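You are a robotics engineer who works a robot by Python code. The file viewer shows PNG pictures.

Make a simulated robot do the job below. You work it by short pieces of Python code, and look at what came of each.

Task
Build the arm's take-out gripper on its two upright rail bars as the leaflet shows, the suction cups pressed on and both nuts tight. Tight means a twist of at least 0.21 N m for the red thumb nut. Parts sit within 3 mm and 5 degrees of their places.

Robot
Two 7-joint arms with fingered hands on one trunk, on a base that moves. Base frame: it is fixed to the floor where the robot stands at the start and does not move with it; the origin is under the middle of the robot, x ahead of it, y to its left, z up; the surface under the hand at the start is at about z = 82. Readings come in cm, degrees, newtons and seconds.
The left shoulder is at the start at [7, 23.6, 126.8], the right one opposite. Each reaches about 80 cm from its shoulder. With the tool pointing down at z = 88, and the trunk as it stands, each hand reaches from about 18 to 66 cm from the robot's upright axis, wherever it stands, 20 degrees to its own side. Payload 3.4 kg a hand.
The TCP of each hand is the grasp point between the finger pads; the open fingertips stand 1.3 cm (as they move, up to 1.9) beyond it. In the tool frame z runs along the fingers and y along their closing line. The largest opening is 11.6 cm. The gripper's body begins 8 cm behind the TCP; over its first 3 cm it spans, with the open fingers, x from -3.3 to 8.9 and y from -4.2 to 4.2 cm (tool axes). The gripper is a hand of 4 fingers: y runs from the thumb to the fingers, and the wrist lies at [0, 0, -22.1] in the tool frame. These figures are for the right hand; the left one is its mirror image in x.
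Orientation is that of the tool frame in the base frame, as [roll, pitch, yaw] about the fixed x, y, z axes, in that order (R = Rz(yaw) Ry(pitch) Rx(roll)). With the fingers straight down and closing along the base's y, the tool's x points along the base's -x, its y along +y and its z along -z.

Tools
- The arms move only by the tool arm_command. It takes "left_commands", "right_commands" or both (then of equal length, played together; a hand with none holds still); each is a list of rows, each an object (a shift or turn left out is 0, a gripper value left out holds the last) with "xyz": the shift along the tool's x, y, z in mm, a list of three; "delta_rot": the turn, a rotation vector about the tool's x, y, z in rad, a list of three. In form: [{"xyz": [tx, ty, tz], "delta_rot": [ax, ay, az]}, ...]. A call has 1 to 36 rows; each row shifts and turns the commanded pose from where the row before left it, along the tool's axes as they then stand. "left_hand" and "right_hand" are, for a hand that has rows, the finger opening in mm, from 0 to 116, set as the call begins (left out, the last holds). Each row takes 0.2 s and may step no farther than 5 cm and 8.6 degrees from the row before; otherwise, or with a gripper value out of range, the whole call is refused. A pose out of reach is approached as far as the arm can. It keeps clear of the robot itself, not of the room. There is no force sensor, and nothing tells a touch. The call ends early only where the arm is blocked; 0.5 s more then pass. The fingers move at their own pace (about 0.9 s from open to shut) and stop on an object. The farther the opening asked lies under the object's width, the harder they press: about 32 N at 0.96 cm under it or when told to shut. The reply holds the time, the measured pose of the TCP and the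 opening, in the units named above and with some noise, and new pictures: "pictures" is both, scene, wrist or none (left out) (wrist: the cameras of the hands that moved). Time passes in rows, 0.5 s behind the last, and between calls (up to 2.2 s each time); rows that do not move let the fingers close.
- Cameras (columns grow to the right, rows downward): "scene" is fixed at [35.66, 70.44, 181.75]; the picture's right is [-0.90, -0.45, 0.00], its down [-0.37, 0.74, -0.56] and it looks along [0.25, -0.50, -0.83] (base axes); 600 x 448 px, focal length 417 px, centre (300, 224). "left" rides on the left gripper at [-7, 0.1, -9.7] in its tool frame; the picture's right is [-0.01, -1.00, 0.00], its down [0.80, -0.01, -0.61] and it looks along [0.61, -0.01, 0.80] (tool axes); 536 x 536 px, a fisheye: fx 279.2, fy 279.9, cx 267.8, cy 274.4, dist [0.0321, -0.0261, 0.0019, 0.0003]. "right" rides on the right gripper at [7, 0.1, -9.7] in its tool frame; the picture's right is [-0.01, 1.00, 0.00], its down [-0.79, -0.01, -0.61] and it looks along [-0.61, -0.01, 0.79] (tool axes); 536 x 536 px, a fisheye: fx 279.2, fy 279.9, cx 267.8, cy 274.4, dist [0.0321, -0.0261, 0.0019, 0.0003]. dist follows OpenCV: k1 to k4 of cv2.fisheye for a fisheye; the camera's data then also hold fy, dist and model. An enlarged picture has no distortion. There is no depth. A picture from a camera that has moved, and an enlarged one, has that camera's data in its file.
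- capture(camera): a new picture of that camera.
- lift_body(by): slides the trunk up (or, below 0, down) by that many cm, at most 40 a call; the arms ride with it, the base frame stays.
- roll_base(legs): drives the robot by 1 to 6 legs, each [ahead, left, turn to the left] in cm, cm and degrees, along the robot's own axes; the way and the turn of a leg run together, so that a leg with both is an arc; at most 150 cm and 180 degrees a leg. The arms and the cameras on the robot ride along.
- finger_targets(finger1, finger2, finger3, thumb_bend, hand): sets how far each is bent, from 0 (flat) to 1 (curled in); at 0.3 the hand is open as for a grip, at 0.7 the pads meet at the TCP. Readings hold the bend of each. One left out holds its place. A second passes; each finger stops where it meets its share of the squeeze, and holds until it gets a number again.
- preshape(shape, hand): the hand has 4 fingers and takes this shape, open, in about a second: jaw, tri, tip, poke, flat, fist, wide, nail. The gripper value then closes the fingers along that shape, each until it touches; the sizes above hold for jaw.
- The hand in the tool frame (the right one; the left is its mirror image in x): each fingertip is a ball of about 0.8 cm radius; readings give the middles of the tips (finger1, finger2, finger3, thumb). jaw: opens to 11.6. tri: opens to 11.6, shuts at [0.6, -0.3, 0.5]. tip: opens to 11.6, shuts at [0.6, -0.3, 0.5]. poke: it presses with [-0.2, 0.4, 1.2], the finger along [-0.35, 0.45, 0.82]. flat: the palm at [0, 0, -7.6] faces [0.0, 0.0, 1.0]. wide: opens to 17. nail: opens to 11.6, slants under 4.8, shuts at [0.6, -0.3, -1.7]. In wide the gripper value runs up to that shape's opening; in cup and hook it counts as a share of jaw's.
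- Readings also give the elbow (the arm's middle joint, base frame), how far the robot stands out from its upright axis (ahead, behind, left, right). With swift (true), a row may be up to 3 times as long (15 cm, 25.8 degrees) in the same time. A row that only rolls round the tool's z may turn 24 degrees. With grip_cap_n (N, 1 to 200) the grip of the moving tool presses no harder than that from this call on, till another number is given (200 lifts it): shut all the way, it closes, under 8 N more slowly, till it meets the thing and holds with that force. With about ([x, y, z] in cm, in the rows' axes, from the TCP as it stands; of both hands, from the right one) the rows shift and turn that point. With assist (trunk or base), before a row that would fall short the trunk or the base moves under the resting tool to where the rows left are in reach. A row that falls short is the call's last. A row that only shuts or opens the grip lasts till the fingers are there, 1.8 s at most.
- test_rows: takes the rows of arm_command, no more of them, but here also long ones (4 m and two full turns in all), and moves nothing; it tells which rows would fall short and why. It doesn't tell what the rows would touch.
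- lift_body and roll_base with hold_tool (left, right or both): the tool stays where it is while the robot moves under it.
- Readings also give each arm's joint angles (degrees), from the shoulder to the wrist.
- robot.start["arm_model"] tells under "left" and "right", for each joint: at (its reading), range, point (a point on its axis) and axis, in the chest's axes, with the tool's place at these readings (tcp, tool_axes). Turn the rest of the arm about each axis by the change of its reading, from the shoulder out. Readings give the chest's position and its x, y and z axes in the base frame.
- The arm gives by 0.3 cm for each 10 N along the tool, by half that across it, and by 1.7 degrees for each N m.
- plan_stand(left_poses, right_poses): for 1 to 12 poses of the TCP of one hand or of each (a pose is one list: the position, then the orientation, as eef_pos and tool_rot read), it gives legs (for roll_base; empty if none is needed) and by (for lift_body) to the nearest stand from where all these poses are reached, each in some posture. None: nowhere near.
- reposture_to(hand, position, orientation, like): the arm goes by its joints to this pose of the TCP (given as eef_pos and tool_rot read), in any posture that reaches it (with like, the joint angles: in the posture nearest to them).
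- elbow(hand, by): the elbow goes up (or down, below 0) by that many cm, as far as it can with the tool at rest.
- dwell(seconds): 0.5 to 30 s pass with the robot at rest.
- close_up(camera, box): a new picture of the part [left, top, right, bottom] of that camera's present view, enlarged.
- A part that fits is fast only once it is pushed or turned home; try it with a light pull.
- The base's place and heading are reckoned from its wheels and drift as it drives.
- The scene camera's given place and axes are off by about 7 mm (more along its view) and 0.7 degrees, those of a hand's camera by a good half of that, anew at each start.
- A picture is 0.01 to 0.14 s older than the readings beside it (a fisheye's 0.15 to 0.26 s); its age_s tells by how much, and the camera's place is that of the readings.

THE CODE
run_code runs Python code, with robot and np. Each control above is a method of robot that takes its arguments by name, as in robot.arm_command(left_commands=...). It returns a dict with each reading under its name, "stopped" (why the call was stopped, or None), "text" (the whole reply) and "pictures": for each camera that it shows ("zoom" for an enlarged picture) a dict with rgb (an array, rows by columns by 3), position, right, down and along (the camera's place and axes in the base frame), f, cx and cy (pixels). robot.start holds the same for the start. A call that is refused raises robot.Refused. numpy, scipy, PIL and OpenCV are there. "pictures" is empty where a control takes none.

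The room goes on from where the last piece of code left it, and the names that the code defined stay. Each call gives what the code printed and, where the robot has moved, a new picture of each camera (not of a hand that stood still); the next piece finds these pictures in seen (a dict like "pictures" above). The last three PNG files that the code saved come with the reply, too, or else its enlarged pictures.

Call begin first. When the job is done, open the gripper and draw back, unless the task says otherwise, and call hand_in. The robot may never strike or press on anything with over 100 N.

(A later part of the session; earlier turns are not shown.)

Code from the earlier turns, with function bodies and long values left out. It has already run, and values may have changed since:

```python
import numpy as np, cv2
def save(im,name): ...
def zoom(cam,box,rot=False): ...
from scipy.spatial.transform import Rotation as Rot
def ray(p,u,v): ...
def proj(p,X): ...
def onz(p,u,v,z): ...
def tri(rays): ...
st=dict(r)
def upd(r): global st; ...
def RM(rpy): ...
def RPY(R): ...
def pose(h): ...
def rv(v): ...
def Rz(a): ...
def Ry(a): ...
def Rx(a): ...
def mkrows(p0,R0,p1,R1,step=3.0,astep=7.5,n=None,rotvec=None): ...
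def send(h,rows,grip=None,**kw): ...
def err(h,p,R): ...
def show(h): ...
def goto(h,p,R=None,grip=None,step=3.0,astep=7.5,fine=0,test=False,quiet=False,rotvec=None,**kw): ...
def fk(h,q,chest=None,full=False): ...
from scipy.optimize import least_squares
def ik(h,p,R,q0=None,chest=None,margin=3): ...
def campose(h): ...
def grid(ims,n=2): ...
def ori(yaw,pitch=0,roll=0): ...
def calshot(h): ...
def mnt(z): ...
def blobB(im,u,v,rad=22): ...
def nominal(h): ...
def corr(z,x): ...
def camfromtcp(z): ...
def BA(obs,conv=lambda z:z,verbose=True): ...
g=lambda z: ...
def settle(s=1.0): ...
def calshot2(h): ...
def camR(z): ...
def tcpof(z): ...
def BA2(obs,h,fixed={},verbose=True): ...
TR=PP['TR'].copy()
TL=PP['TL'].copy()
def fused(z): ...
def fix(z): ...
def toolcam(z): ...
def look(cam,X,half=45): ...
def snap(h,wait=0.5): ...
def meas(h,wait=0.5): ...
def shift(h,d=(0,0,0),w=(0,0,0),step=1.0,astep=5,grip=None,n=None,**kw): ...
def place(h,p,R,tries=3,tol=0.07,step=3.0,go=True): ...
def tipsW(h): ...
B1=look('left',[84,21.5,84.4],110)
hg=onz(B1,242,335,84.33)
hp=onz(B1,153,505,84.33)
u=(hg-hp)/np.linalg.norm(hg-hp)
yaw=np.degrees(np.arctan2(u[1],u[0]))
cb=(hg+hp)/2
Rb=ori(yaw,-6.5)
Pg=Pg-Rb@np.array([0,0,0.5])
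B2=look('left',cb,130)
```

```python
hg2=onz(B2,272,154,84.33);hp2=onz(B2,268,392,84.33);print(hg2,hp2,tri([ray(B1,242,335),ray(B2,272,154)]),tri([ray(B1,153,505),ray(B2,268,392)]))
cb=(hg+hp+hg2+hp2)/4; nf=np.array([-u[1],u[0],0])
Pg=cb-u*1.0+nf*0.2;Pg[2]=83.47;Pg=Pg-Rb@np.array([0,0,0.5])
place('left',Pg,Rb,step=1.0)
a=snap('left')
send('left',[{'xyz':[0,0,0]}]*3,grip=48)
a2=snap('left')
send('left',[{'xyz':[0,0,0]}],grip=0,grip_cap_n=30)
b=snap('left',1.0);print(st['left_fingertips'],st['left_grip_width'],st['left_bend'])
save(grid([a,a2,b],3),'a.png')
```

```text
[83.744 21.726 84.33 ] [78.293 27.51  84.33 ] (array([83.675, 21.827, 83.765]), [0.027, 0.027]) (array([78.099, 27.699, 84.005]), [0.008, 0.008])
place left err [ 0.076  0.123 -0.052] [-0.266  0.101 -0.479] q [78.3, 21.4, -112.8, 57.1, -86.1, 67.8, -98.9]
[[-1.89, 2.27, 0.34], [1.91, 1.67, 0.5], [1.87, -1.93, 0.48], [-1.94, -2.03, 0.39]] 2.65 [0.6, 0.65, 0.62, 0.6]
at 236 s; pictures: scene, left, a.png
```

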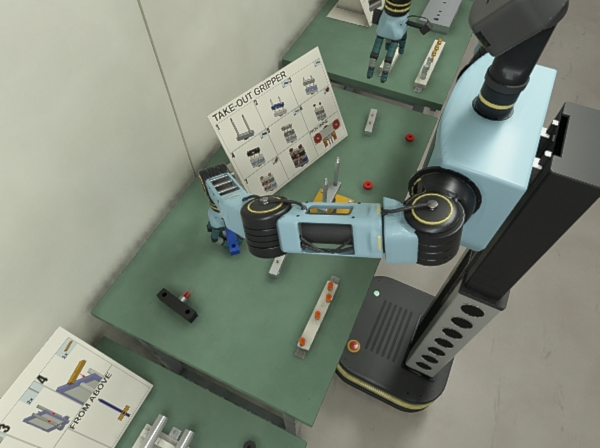

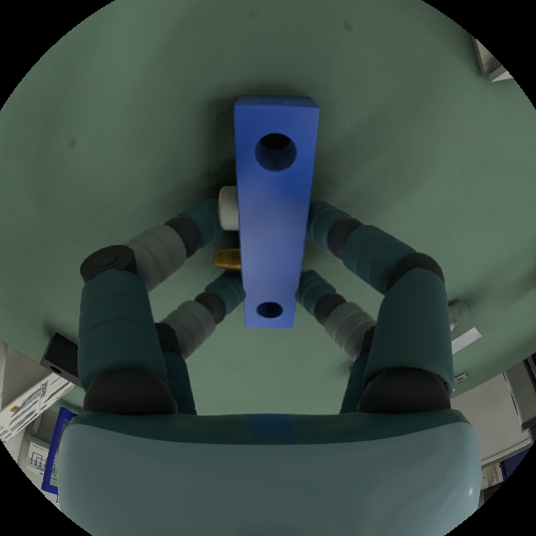

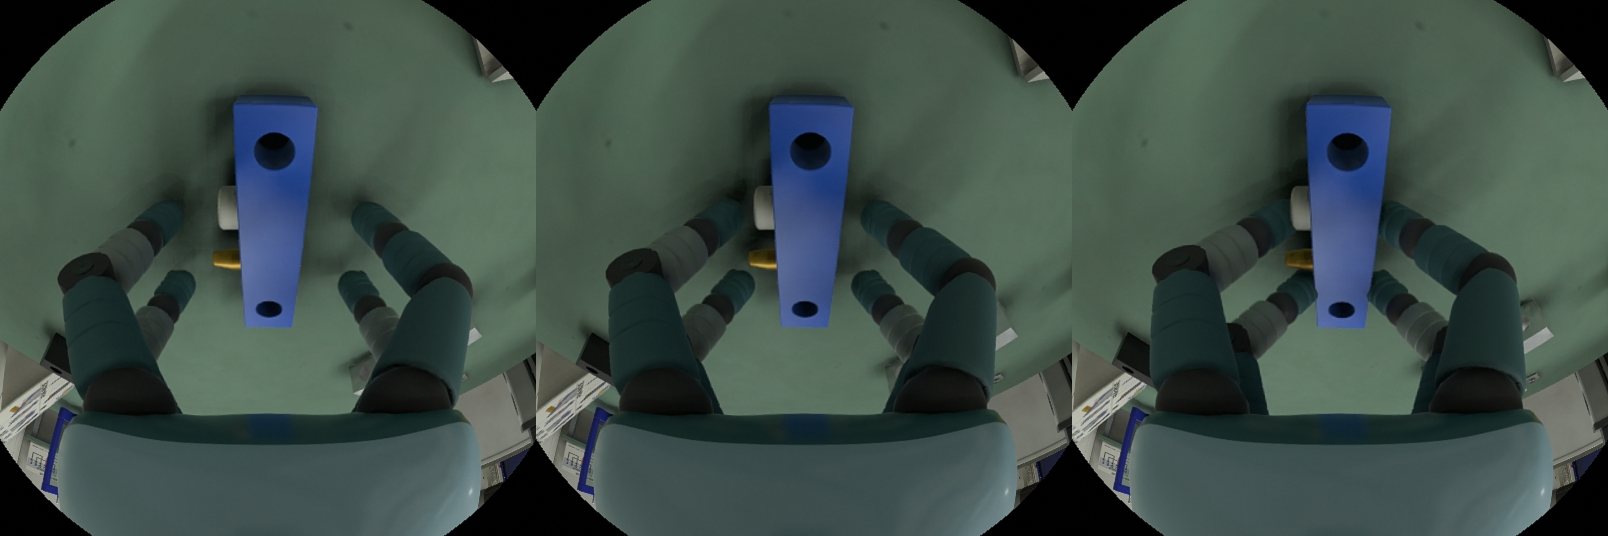

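```python
def lookT(h,Xt,half):
    P,R=pose(h); return look(h,P+R@np.array(Xt,float),half)
def zbox(h,box):
    im,z=zoom(h,box); z=dict(z);z['cam']=h;z['st']=dict(st);return fix(z)
BX=[145,90,395,340]
z0=zbox('left',BX)
shift('left',[0,0,0.8],step=0.4);settle()
z1=zbox('left',BX);print(st['left_fingertips'])
settle(10)
z2=zbox('left',BX);print(st['left_fingertips'])
save(grid([z0,z1,z2],3),'a.png')
```

```text
[[-1.89, 2.27, 0.34], [1.91, 1.67, 0.5], [1.87, -1.93, 0.48], [-1.94, -2.03, 0.39]]
[[-1.89, 2.27, 0.34], [1.91, 1.67, 0.5], [1.87, -1.93, 0.48], [-1.76, -2.01, 0.39]]
at 247 s; pictures: scene, left, a.png
```

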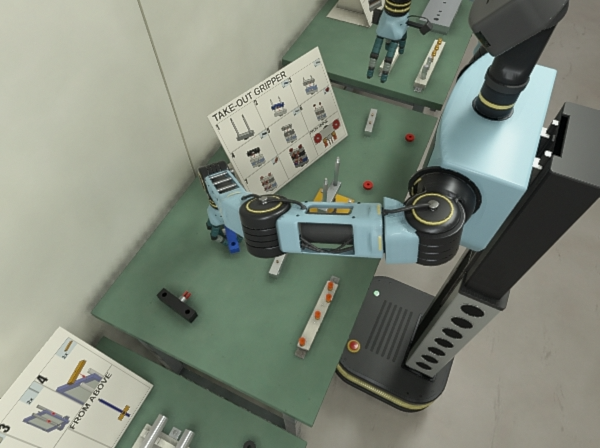

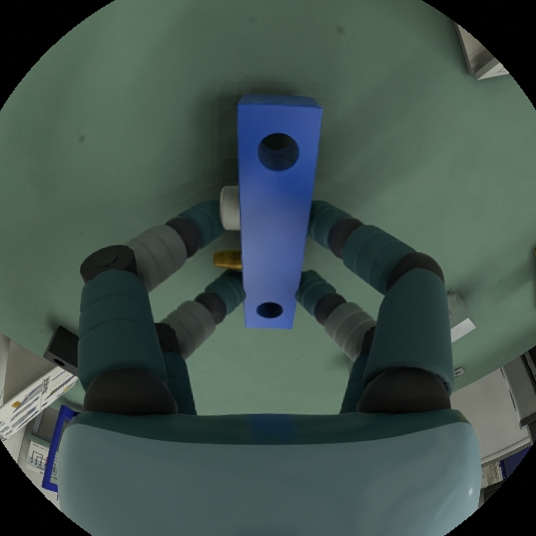

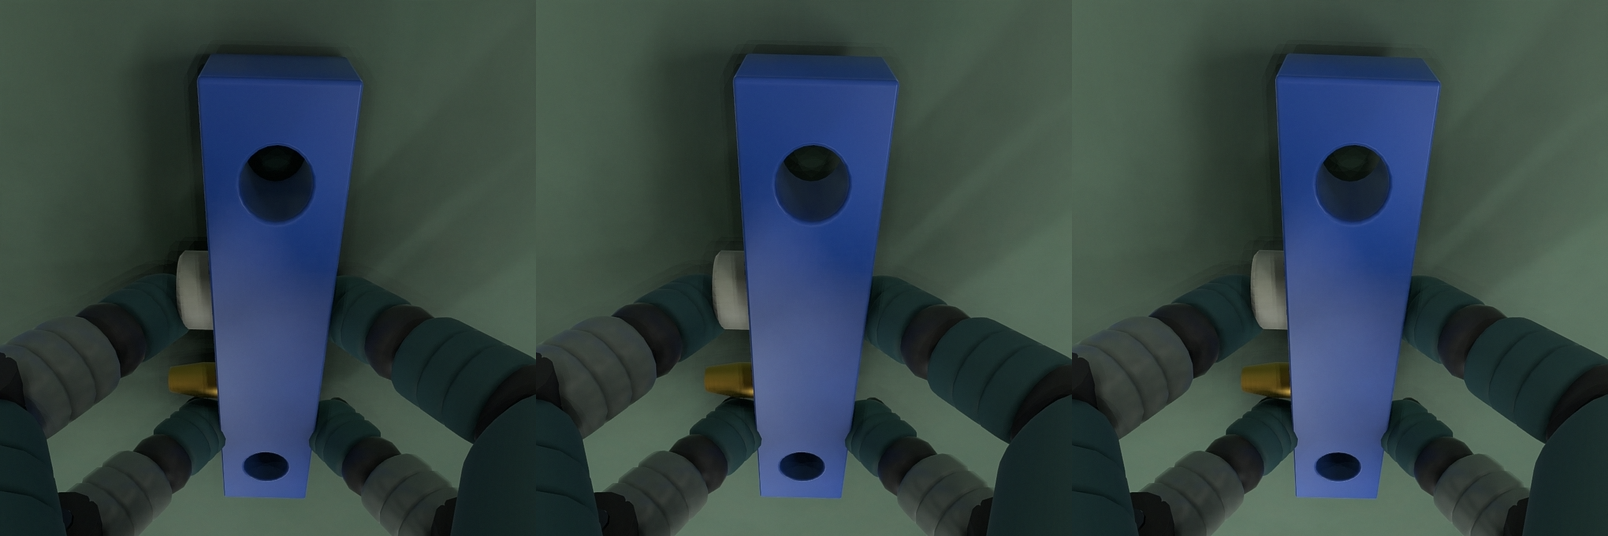

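```python
def held(h,lo,hi=99):
    w=st[h+'_grip_width']
    if not lo<=w<=hi: raise RuntimeError('grip width %.2f'%w)
goto('right',[50,-19,110],ori(60,15))
shift('left',[0,0,3],step=0.8);held('left',2.3)
goto('left',[76,25,90],ori(0,-6.5),step=1.5,astep=4);held('left',2.3)
goto('left',[72,26,92],ori(92,-6.5),step=1.5,astep=4);held('left',2.3)
settle();z3=zbox('left',BX)
TRr=look('right',TR,45);TLr=look('right',TL,45)
save(grid([z3,TRr,TLr],3),'a.png')
```

```text
goto right err [-5.73  3.24 -4.3 ] [ 5.143 -9.132 39.762] q [102.8, 93.2, -78.2, 143.9, 108.6, -99.5, -56.6] w 11.59
goto left err [-0.24 -0.02 -0.06] [0.298 0.099 0.366] q [85.9, 34.3, -111.5, 79.4, -84.1, 70.3, -46.9] w 2.64
goto left err [ 0.06 -0.1  -0.09] [-0.196 -0.107 -0.289] q [93.5, 49.5, -116.9, 102.3, -88.8, 60.6, 52.9] w 2.65
at 259 s; pictures: scene, right, left, a.png
```

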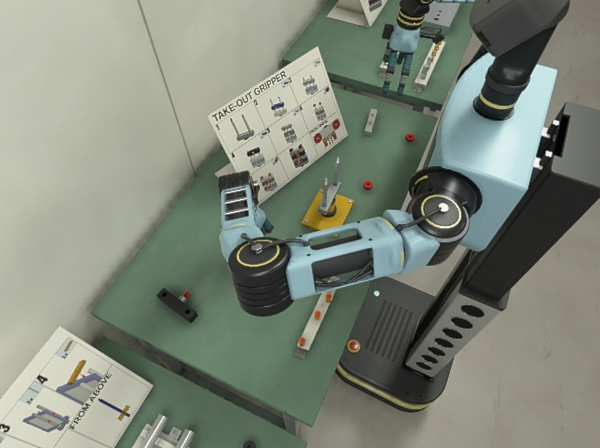

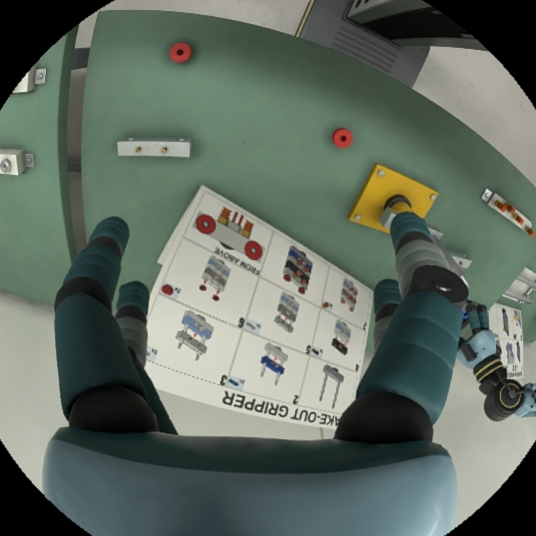

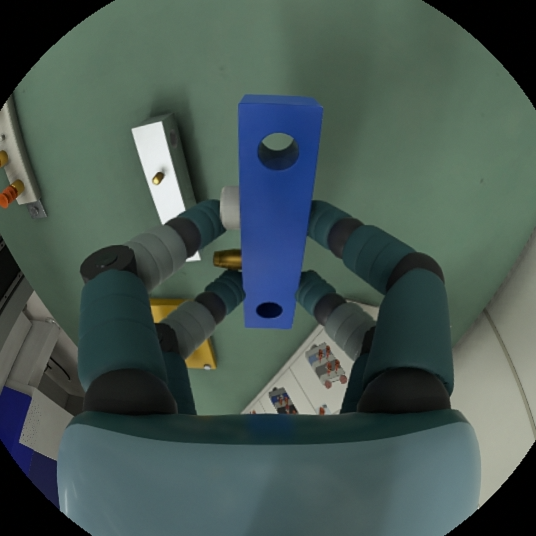

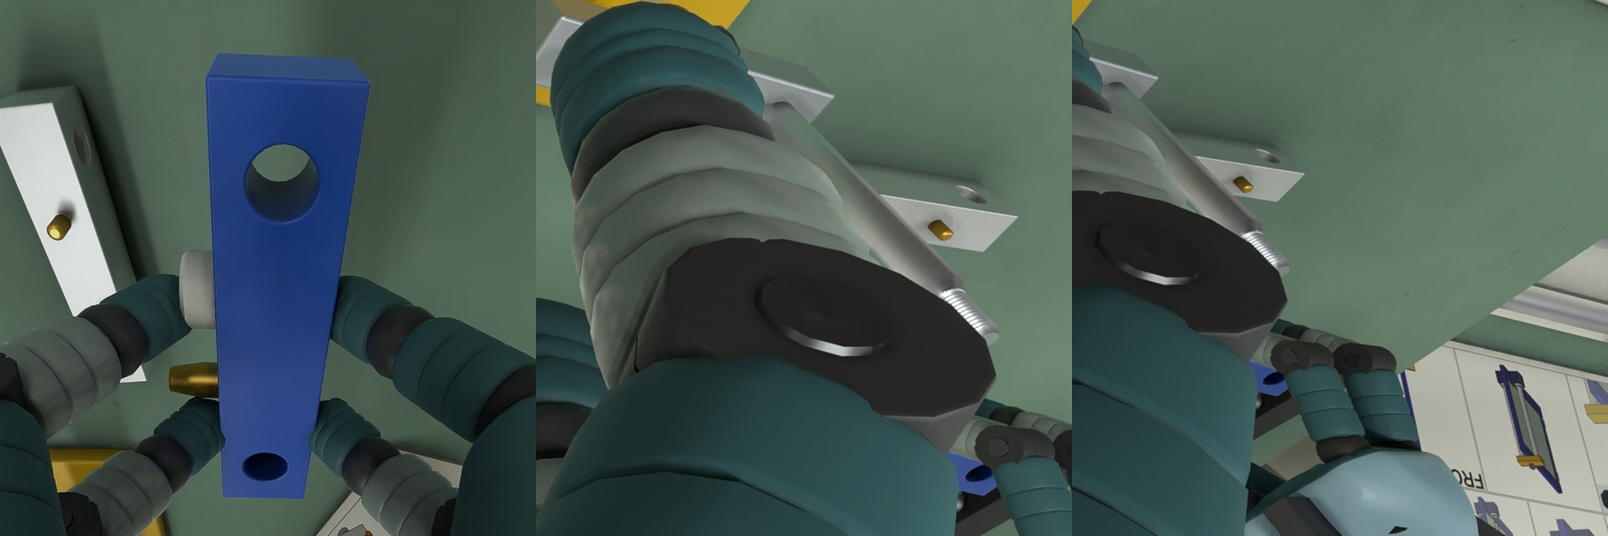

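```python
def send(h,rows,grip=None,**kw):
    r=None
    for i in range(0,len(rows),36):
        a={h+'_commands':rows[i:i+36]}
        if grip is not None: a[h+'_hand']=float(grip)
        r=upd(robot.arm_command(**a,**kw))
        first=[l for l in r['text'].split('\n') if not any(l.startswith(k) for k in ['time_s','left_','right_','trunk','robot x','stands','chest'])]
        if first: print('NOTE:',' | '.join(first))
        if r.get('stopped'): break
    return r
goto('left',[72,26,100],ori(92,-6.5),step=1.5);held('left',2.3)
upd(robot.roll_base(legs=[[-13,-3,0]]));held('left',2.3);print(st['robot x, y, heading'])
goto('right',[51,-15,108],ori(62,15),test=True)
goto('right',[51,-15,108],ori(62,15));settle()
TRr=look('right',TR,45);TLr=look('right',TL,45);Pl=look('right',[60,4,84],70)
z3=zbox('left',BX)
save(grid([z3,TRr,TLr,Pl],2),'a.png')
```

```text
NOTE: left joints allow a turn about the tool's z of: [220.0, -120.0]
goto left err [0.   0.1  0.17] [-0.196 -0.107 -0.189] q [101.0, 52.9, -111.8, 106.7, -83.2, 70.6, 52.9] w 2.48
[13.35, 3.06, 0.1]
every row is in reach
right fingertips at the last pose, as now bent (base frame): [[44.3, -13.4, 107.1], [46.0, -10.2, 108.0], [57.7, -16.4, 108.1], [55.9, -19.6, 107.1]]
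NOTE: right joints allow a turn about the tool's z of: [260.0, -80.0]
goto right err [0.19 0.14 0.  ] [0.313 0.162 0.277] q [90.7, 71.7, -84.9, 134.5, 93.5, -79.1, -88.6] w 11.59
at 266 s; pictures: scene, right, left, a.png
```

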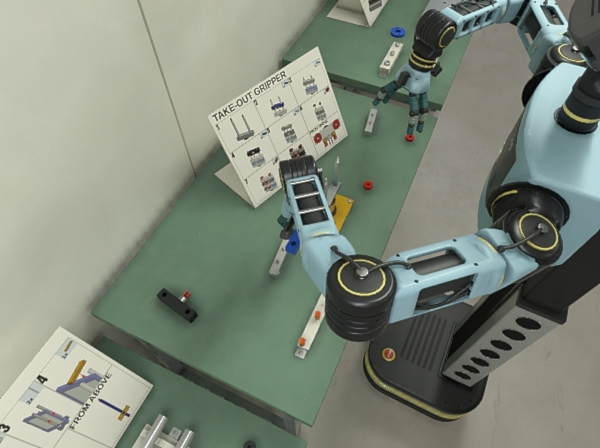

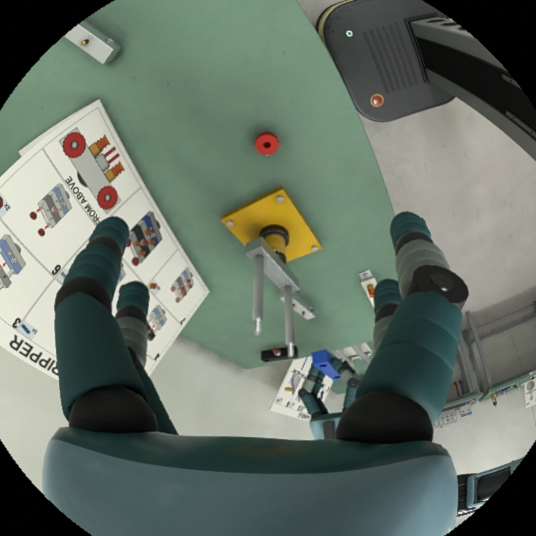

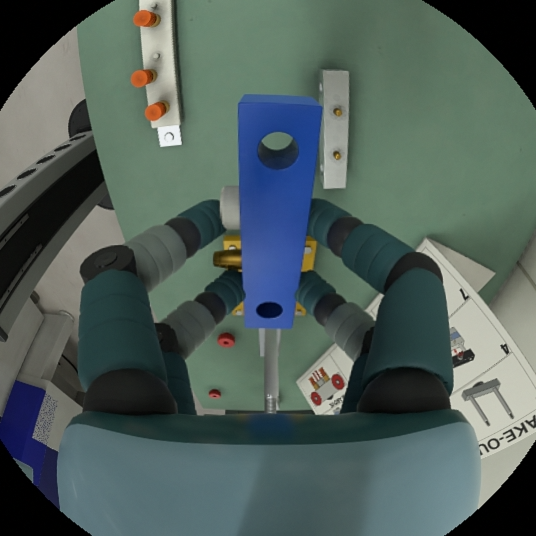

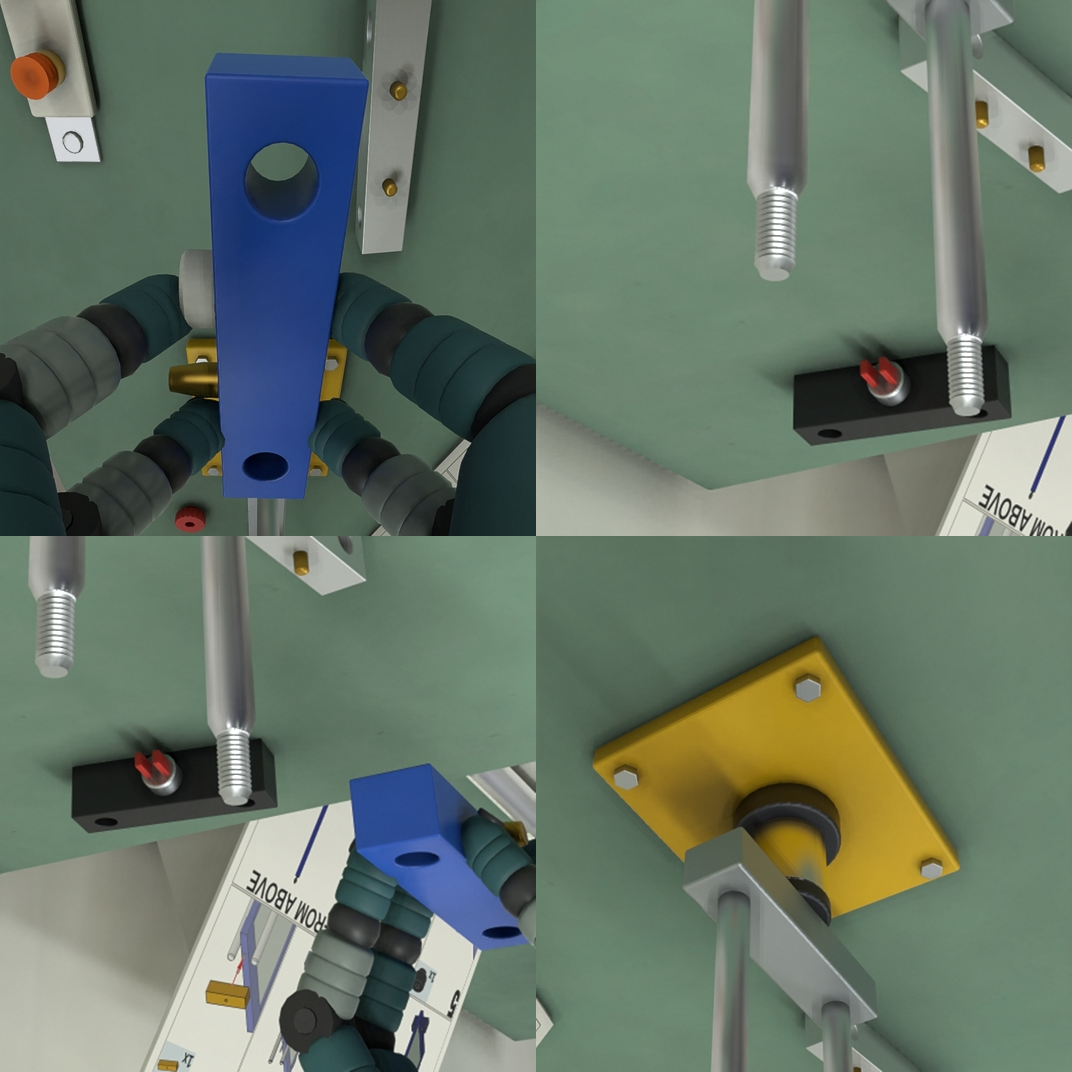

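```python
PM={'TR':(0,-4,102.05),'TL':(0,4,102.05),'C1':(-4.4,-5.9,83.55),'C2':(-4.4,5.9,83.55),'C3':(4.4,-5.9,83.55),'C4':(4.4,5.9,83.55)}
def fitpost(ob,x0=(60.2,4.4,0,1.95)):
    def f(x): return np.r_[np.concatenate([proj(z,np.array([x[0],x[1],x[2]])+Rz(x[3])@np.array(PM[k]))-np.array(uv) for z,k,uv in ob]),x[2]/0.1,(x[3]-1.95)/0.3]
    s=least_squares(f,x0);print('post',s.x,'res',s.fun);return s.x
def pnp(ob,R0,t0,dims=None):
    # ob: (cam,modelpoint or function of dims,uv)
    d0=[] if dims is None else list(dims)
    def f(x):
        R=rv(x[3:6])@R0
        return np.concatenate([proj(z,x[:3]+R@np.array(m(x[6:]) if callable(m) else m,float))-np.array(uv) for z,m,uv in ob])
    s=least_squares(f,np.r_[t0,0,0,0,d0]);x=s.x
    sd=np.sqrt(np.diag(np.linalg.inv(s.jac.T@s.jac)))
    print('pnp t',x[:3],'rot',x[3:6],'dims',x[6:],'sd',sd,'res',np.round(s.fun,1));return x[:3],rv(x[3:6])@R0
post=fitpost([(TRr,'TR',(238,274)),(TRr,'TL',(431,411)),(Pl,'C1',(272,152)),(Pl,'C3',(90,242)),(Pl,'C2',(396,333))])
tc=toolcam(z3);W=1.25
R0=ori(92,-6.5).T@Rz(2)
ob=[(tc,lambda d:(-d[1],5.5,0),(206,75)),(tc,lambda d:(d[1],5.5,0),(368,80)),(tc,lambda d:(-d[1],5.5,-d[0]),(217,53)),(tc,lambda d:(d[1],5.5,-d[0]),(351,59)),(tc,lambda d:(-d[1],-5.5,0),(224,498)),(tc,lambda d:(d[1],-5.5,0),(303,499)),(tc,(0,4,0),(282,181)),(tc,(0,-4,0),(266,466))]
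tb,Rbt=pnp(ob,R0,[-1,0,-0.4],[2.3,1.25])
```

```text
post [60.181  4.332  0.007  2.134] res [-0.178 -0.185  0.129 -0.103  0.526  0.089 -0.607 -0.232  0.203  0.785  0.075  0.612]
pnp t [-0.939 -0.198 -0.523] rot [ 0.303 -0.087  1.484] dims [2.071 1.242] sd [0.011 0.01  0.044 0.431 0.355 0.103 0.123 0.015] res [ 0.4 -0.4  0.1  0.8 -0.3  0.4 -0.1 -0.4  0.3 -1.2  0.4 -0.3 -0.3 -0.6 -0.4  1.7]
at 266 s; pictures: none, as the robot has not moved
```

```python
def toolfor(ztop,tb,Rbt,post,dxy=(0,0)):
    R=Rz(post[3])@Rbt.T; return np.array([post[0]+dxy[0],post[1]+dxy[1],ztop])-R@tb,R
P1,R1=toolfor(105.2,tb,Rbt,post);print(P1,RPY(R1))
goto('left',[59.5,22,107.5],R1,step=1.5);held('left',2.3)
goto('left',P1+[0,0,2],R1,step=1.5);held('left',2.3)
place('left',P1,R1,step=1)
z4=zbox('left',BX);za=look('right',[60.2,4.3,103],50);zn=look('left',[60.05,8.3,102.05],30)
save(grid([z4,za,zn],3),'a.png')
```

```text
[ 60.042   3.328 104.79 ] [179.527  -6.581 -86.373]
NOTE: left joints allow a turn about the tool's z of: [220.0, -120.0]
goto left err [ 0.14  0.17 -0.13] [-0.091  0.166  0.008] q [107.4, 52.3, -105.8, 106.3, -76.4, 80.0, 55.1] w 2.54
NOTE: left joints allow a turn about the tool's z of: [240.0, -130.0]
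goto left err [-0.258  0.038  0.13 ] [-0.091  0.166  0.008] q [103.3, 19.1, -102.6, 89.8, -75.0, 75.9, 71.5] w 2.54
NOTE: left joints allow a turn about the tool's z of: [240.0, -120.0]
NOTE: left joints allow a turn about the tool's z of: [240.0, -120.0]
NOTE: left joints allow a turn about the tool's z of: [240.0, -120.0]
NOTE: left joints allow a turn about the tool's z of: [240.0, -100.0]
place left err [-0.048 -0.046  0.042] [-0.048  0.21  -0.004] q [102.1, 19.2, -104.6, 90.8, -76.3, 73.2, 71.9]
at 277 s; pictures: scene, left, a.png
```

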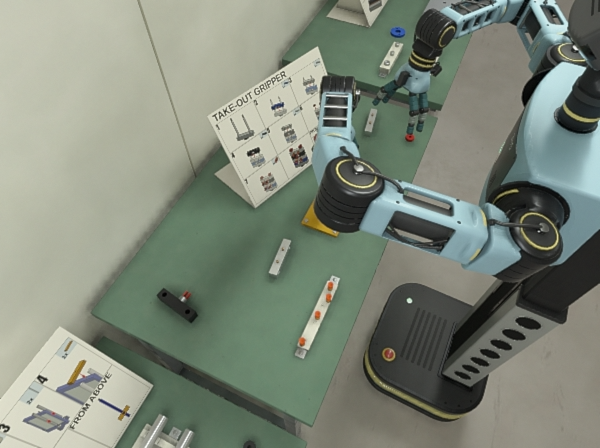

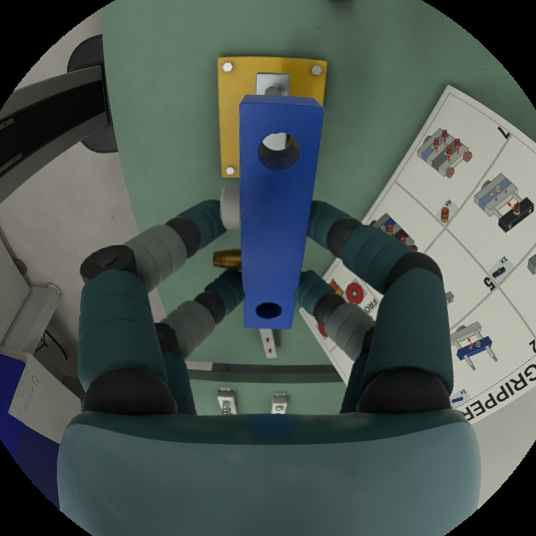

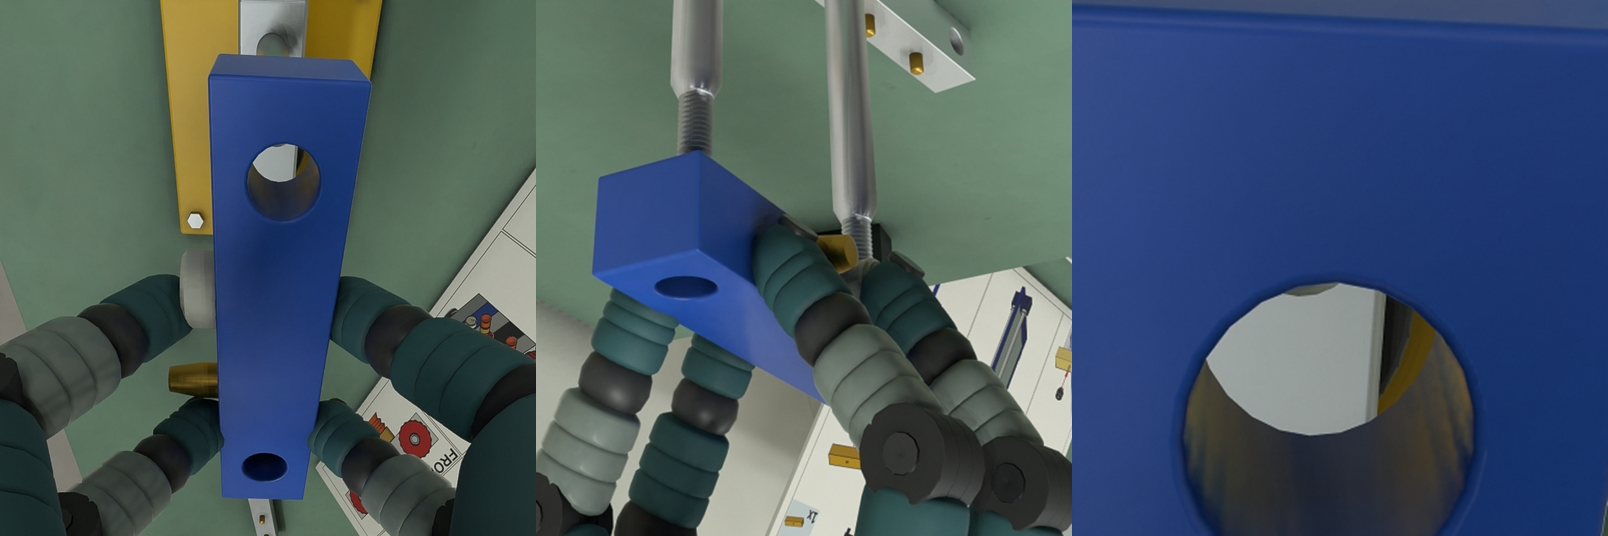

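```python
def send(h,rows,grip=None,**kw):
    r=None
    for i in range(0,len(rows),36):
        a={h+'_commands':rows[i:i+36]}
        if grip is not None: a[h+'_hand']=float(grip)
        r=upd(robot.arm_command(**a,**kw))
        first=[l for l in r['text'].split('\n') if not any(l.startswith(k) for k in ['time_s','left_','right_','trunk','robot x','stands','chest']) and 'joints allow a turn' not in l]
        if first: print('NOTE:',' | '.join(first))
        if r.get('stopped'): break
    return r
ob=[(z4,lambda d:(-1.25,5.5,0),(209,75)),(z4,(1.25,5.5,0),(370,81)),(z4,lambda d:(-1.25,5.5,-d[0]),(218,54)),(z4,lambda d:(1.25,5.5,-d[0]),(352,60)),(z4,(-1.25,-5.5,0),(223,498)),(z4,(1.25,-5.5,0),(302,500)),(z4,(0,4,0),(284,182)),(z4,(0,-4,0),(264,467))]
tw,Rw=pnp(ob,Rz(post[3]),[60.2,4.3,105.2],[2.2])
ob+=[(za,(-1.25,-5.5,0),(162,250)),(za,lambda d:(-1.25,-5.5,-d[0]),(163,152)),(za,(1.25,-5.5,0),(57,272)),(za,lambda d:(1.25,-5.5,-d[0]),(63,178)),(za,(0,-4,0),(150,287))]
tw,Rw=pnp(ob,Rz(post[3]),[60.2,4.3,105.2],[2.2])
zp=look('left',[60.2,4.4,83.5],80)
def mark(z,pts,col=(255,0,0)):
    im=z['rgb'].copy()
    for X in pts:
        u,v=proj(z,X); cv2.drawMarker(im,(int(round(u-.5)),int(round(v-.5))),col,cv2.MARKER_CROSS,9,1)
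    return im
def postpts(post): return [np.array(post[:3])+Rz(post[3])@np.array(v) for v in PM.values()]
save(grid([mark(zp,postpts(post)),mark(za,postpts(post)+[p-[0,0,1.9] for p in postpts(post)[:2]])]),'a.png')
```

```text
pnp t [ 60.229   4.364 105.15 ] rot [-0.245  0.23  -0.424] dims [2.104] sd [0.01  0.009 0.026 0.224 0.428 0.11  0.083] res [-0.2 -0.2  0.6  1.1 -0.1 -0.1 -0.1  0.2 -0.3 -0.4  0.3 -0.7 -0.6 -1.3  0.6  1.3]
pnp t [ 60.218   4.31  104.945] rot [ 0.132  0.093 -0.638] dims [2.163] sd [0.007 0.007 0.018 0.203 0.276 0.071 0.019] res [ 1.3  1.5 -1.3  3.5  1.5  0.3 -1.4  1.1 -0.8 -5.9 -1.4 -5.8 -1.  -1.7 -0.5 -3.8 -1.2  2.3  0.5 -0.   0.1  4.2  1.5  0.2 -2.1  1.8]
at 277 s; pictures: a.png
```

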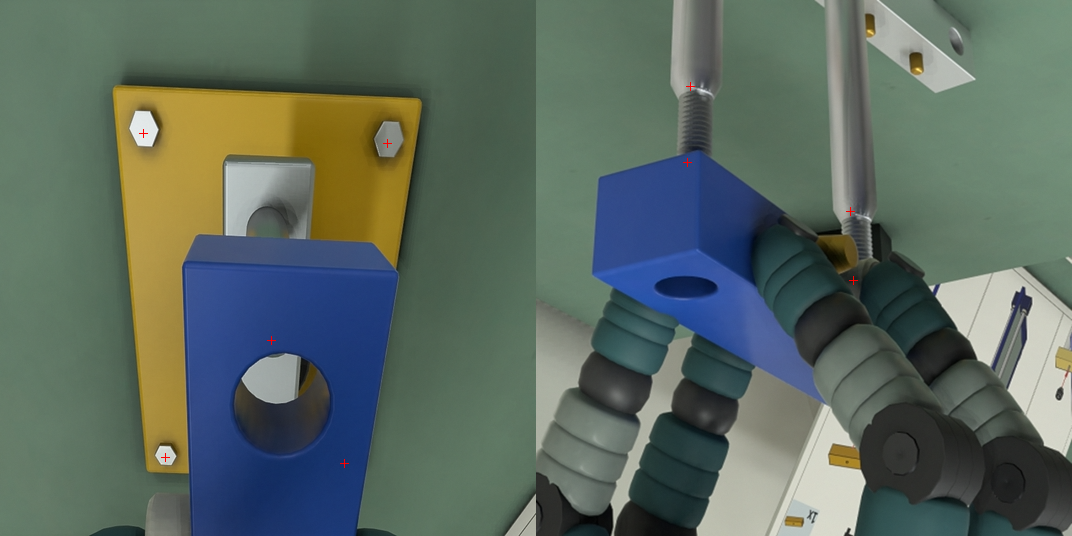

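```python
def descend(h,total,step=0.5,lim=0.3,d=(0,0,-1),verbose=True):
    d=np.array(d,float);p0,R0=pose(h);done=0
    while done<total-1e-6:
        s=min(step,total-done);done+=s
        r=shift(h,d*s,step=0.25)
        p,R=pose(h);lag=done-(p-p0)@d
        if verbose: print('cmd %.2f lag %.2f'%(done,lag),p,np.degrees(Rot.from_matrix(R@R0.T).as_rotvec()),st[h+'_grip_width'])
        if lag>lim or r.get('stopped'): print('held up');return False
    return True
shift('left',[0,0.08,0],[0,0,0.4])
descend('left',2.0)
settle(0.5)
z4=zbox('left',BX);za=look('right',[60.2,4.3,102],50)
save(grid([z4,za],2),'a.png')
```

```text
cmd 0.50 lag 0.13 [ 60.07   3.26 104.25] [0. 0. 0.] 2.53
cmd 1.00 lag 0.01 [ 60.     3.26 103.63] [0. 0. 0.] 2.53
cmd 1.50 lag 0.05 [ 59.99   3.4  103.17] [ 0.093  0.106 -0.011] 2.53
cmd 2.00 lag 0.20 [ 59.93   3.34 102.82] [ 0.093  0.106 -0.011] 2.53
at 280 s; pictures: scene, left, a.png
```

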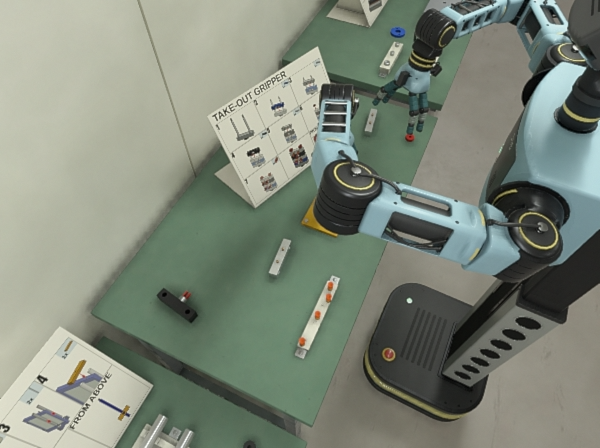

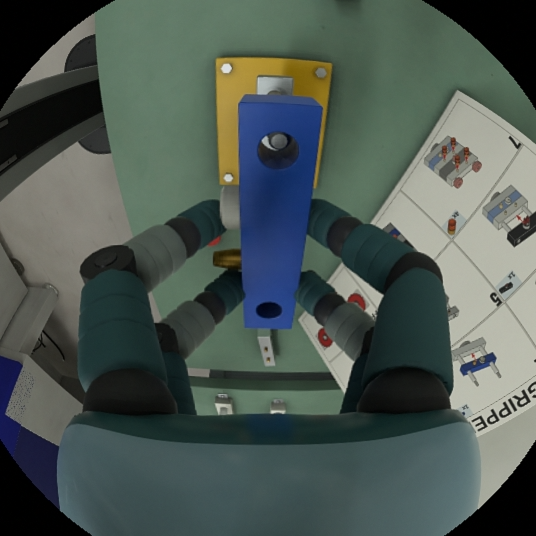

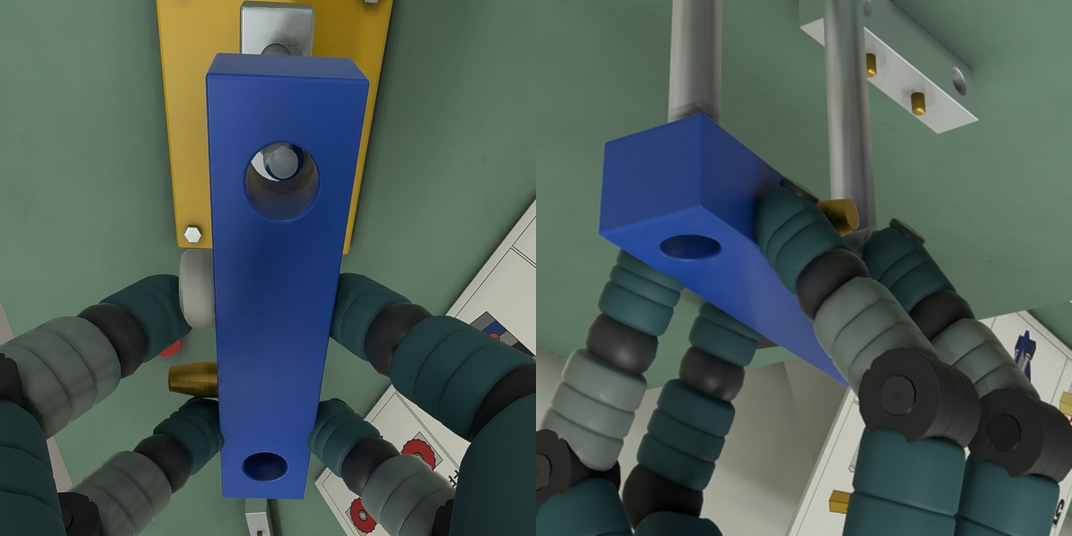

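```python
shift('left',[0.1,0.0,0])
ok=descend('left',3.0,0.5,0.4)
settle(0.5)
z4=zbox('left',BX);za=look('right',[60.2,4.3,101],70)
save(grid([z4,za],2),'a.png')
```

```text
cmd 0.50 lag 0.02 [ 59.96   3.35 102.35] [-0.093 -0.106  0.011] 2.53
cmd 1.00 lag -0.05 [ 60.07   3.31 101.78] [-0.093 -0.106 -0.089] 2.54
cmd 1.50 lag -0.11 [ 60.02   3.51 101.22] [-0.093 -0.106 -0.089] 2.54
cmd 2.00 lag -0.04 [ 59.97   3.49 100.79] [-0.093 -0.106  0.011] 2.54
cmd 2.50 lag -0.17 [ 59.99   3.49 100.16] [ 0.021 -0.297  0.033] 2.54
cmd 3.00 lag -0.17 [60.14  3.47 99.66] [ 0.014 -0.198  0.022] 2.54
at 286 s; pictures: scene, left, a.png
```

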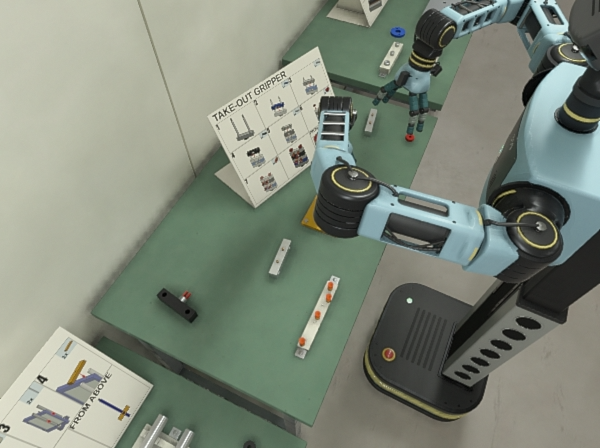

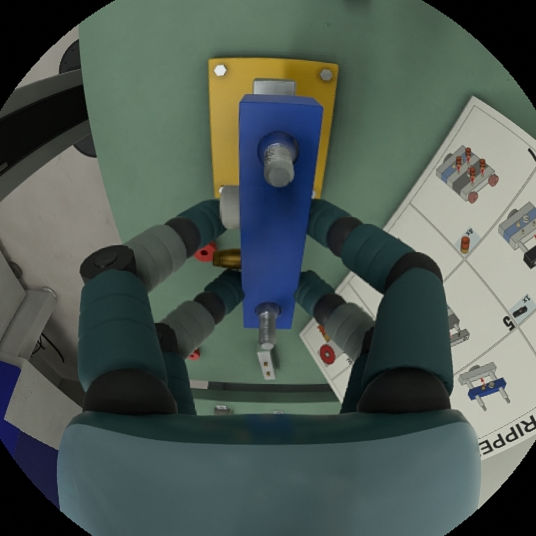

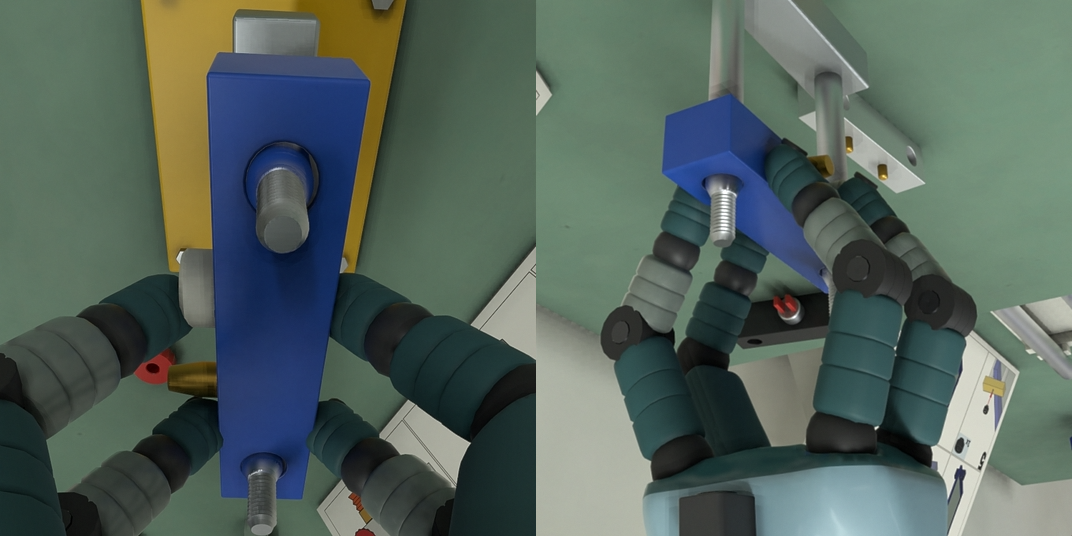

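```python
ok=descend('left',4.6,0.8,0.4)
settle(0.5)
za=look('right',[60.2,2,101],70);zs=look('scene',[60.2,4,100],40)
save(grid([za,zs],2),'a.png')
```

```text
cmd 0.80 lag 0.22 [60.2   3.46 99.04] [-0.114  0.191  0.078] 2.57
cmd 1.60 lag -0.11 [60.09  3.47 97.91] [-0.107  0.092 -0.011] 2.57
cmd 2.40 lag 0.09 [59.97  3.45 97.31] [-0.1   -0.007 -0.   ] 2.57
cmd 3.20 lag 0.09 [59.91  3.44 96.51] [-0.1   -0.007 -0.   ] 2.57
cmd 4.00 lag 0.17 [60.14  3.46 95.79] [-0.1   -0.007 -0.   ] 2.57
cmd 4.60 lag 0.01 [60.1   3.52 95.03] [0. 0. 0.] 2.57
at 293 s; pictures: scene, left, a.png
```

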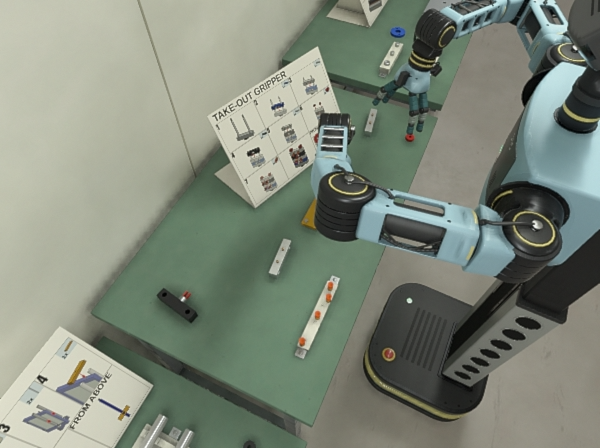

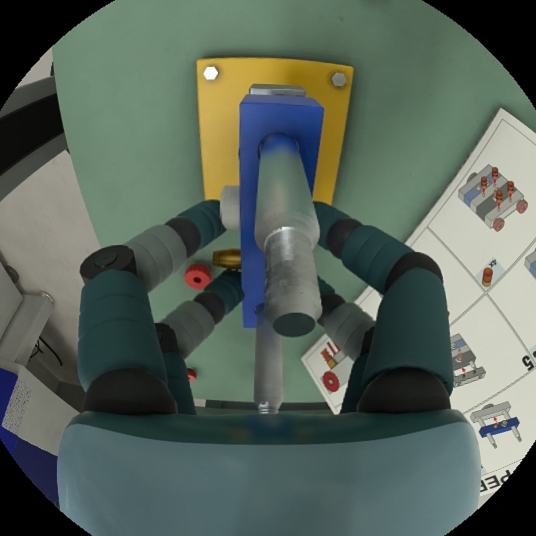

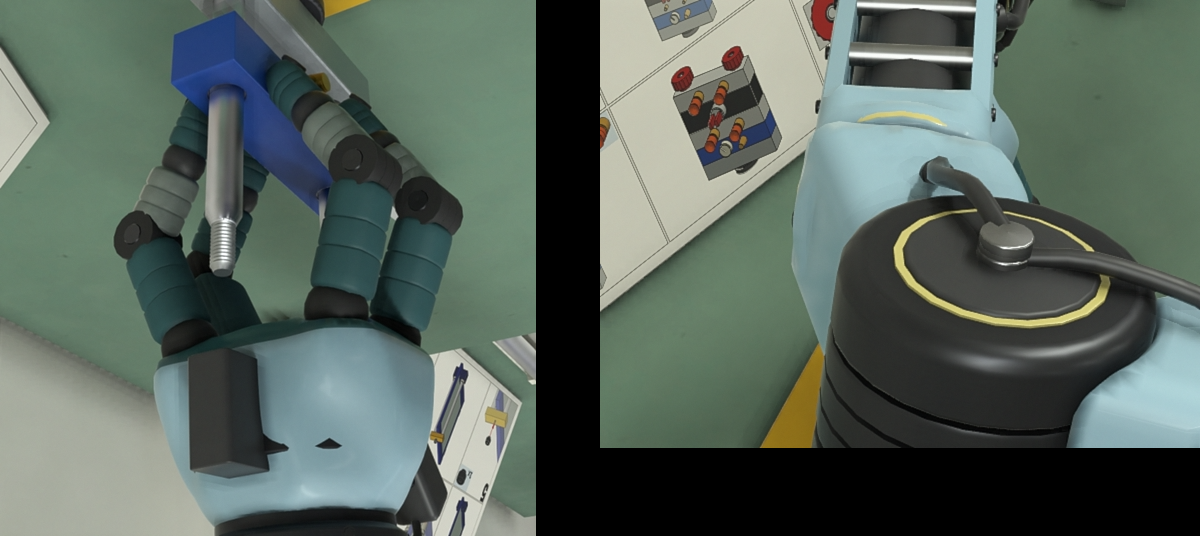

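```python
ok=descend('left',1.5,0.3,0.28)
settle(0.5)
za=look('right',[60.2,2,98],70)
save(grid([za],1),'a.png')
```

```text
cmd 0.30 lag 0.13 [59.93  3.44 94.86] [0. 0. 0.] 2.57
cmd 0.60 lag 0.11 [60.03  3.25 94.54] [0. 0. 0.] 2.57
cmd 0.90 lag 0.03 [60.04  3.45 94.16] [-0.007  0.099 -0.111] 2.57
cmd 1.20 lag 0.09 [60.03  3.43 93.92] [-0.007  0.099 -0.111] 2.57
cmd 1.50 lag 0.20 [60.01  3.41 93.73] [ 0.093  0.106 -0.111] 2.56
at 297 s; pictures: scene, left, a.png
```

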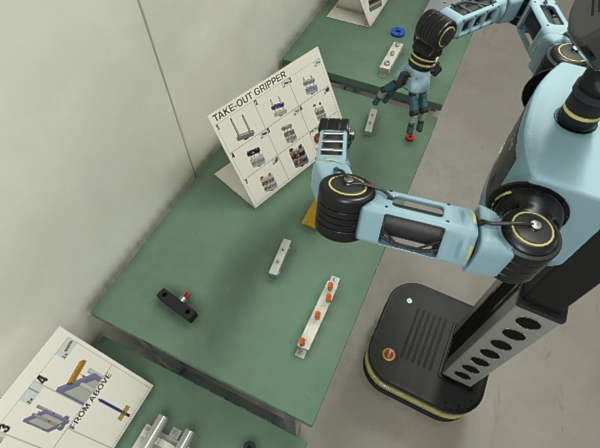

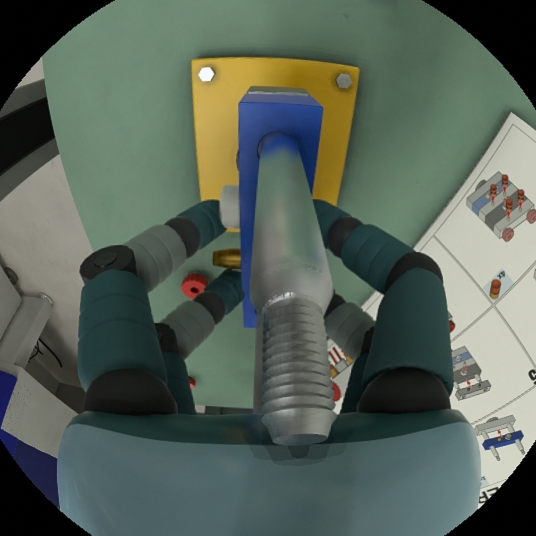

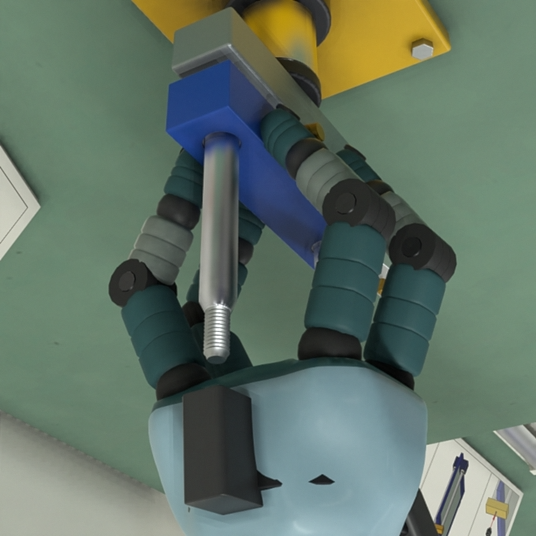

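```python
ok=descend('left',0.9,0.3,0.28)
settle(0.5)
za=look('right',[60.2,2,98],70)
save(grid([za],1),'a.png')
```

```text
cmd 0.30 lag -0.12 [59.94  3.43 93.16] [-0.007  0.099 -0.111] 2.56
cmd 0.60 lag 0.06 [59.98  3.39 93.04] [ 0.   0.  -0.3] 2.56
cmd 0.90 lag 0.11 [60.1   3.48 92.79] [-0.1   -0.007 -0.3  ] 2.56
at 300 s; pictures: scene, left, a.png
```

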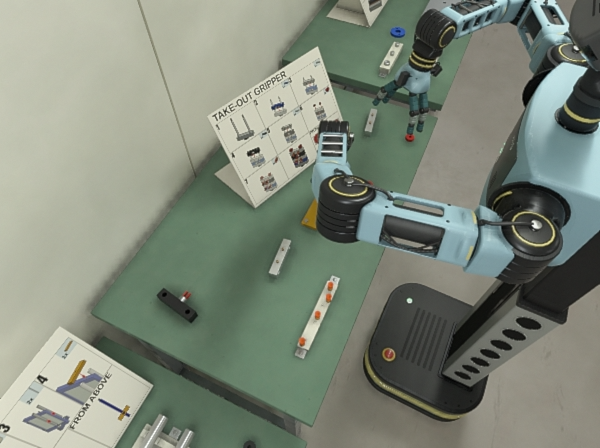

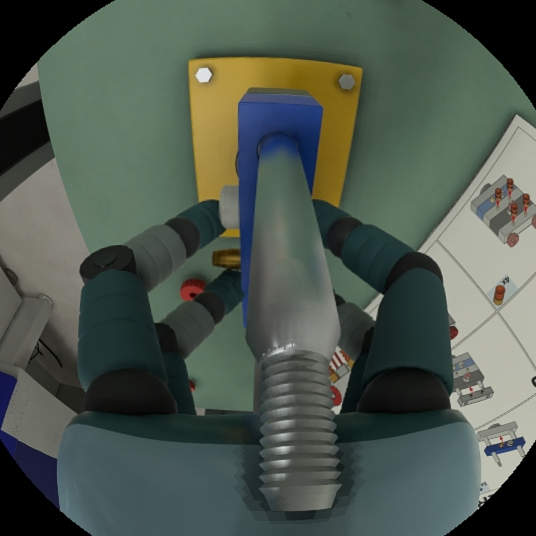

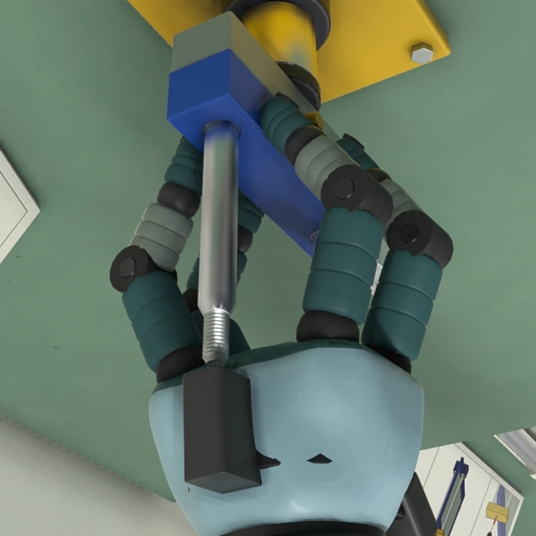

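```python
send('left',[{'xyz':[0,0,0]}]*3,grip=66);settle(0.5);print(st['left_fingertips'])
shift('left',[0,0,3],step=0.5)
shift('left',[0,0,11],step=1.5)
settle(0.5);za=look('right',[60.2,4,93],50)
goto('left',[62,23,107],ori(50))
goto('left',[66,24.9,94],ori(7.6,10));settle()
G1=look('left',[65.2,24.7,84.6],110)
save(grid([za,G1]),'a.png')
```

```text
[[-1.91, 4.15, 0.41], [1.93, 4.14, 0.32], [1.86, -4.13, 0.42], [-1.86, -4.12, 0.51]]
goto left err [-0.3  -0.25  0.04] [-0.064 -0.077 -0.   ] q [104.2, 46.6, -104.4, 98.0, -81.0, 84.8, 9.6] w 6.54
goto left err [0.69 0.42 0.2 ] [ 0.209 -0.073 -0.165] q [92.3, 45.4, -112.7, 96.0, -99.9, 63.6, -28.3] w 6.54
at 312 s; pictures: scene, left, a.png
```

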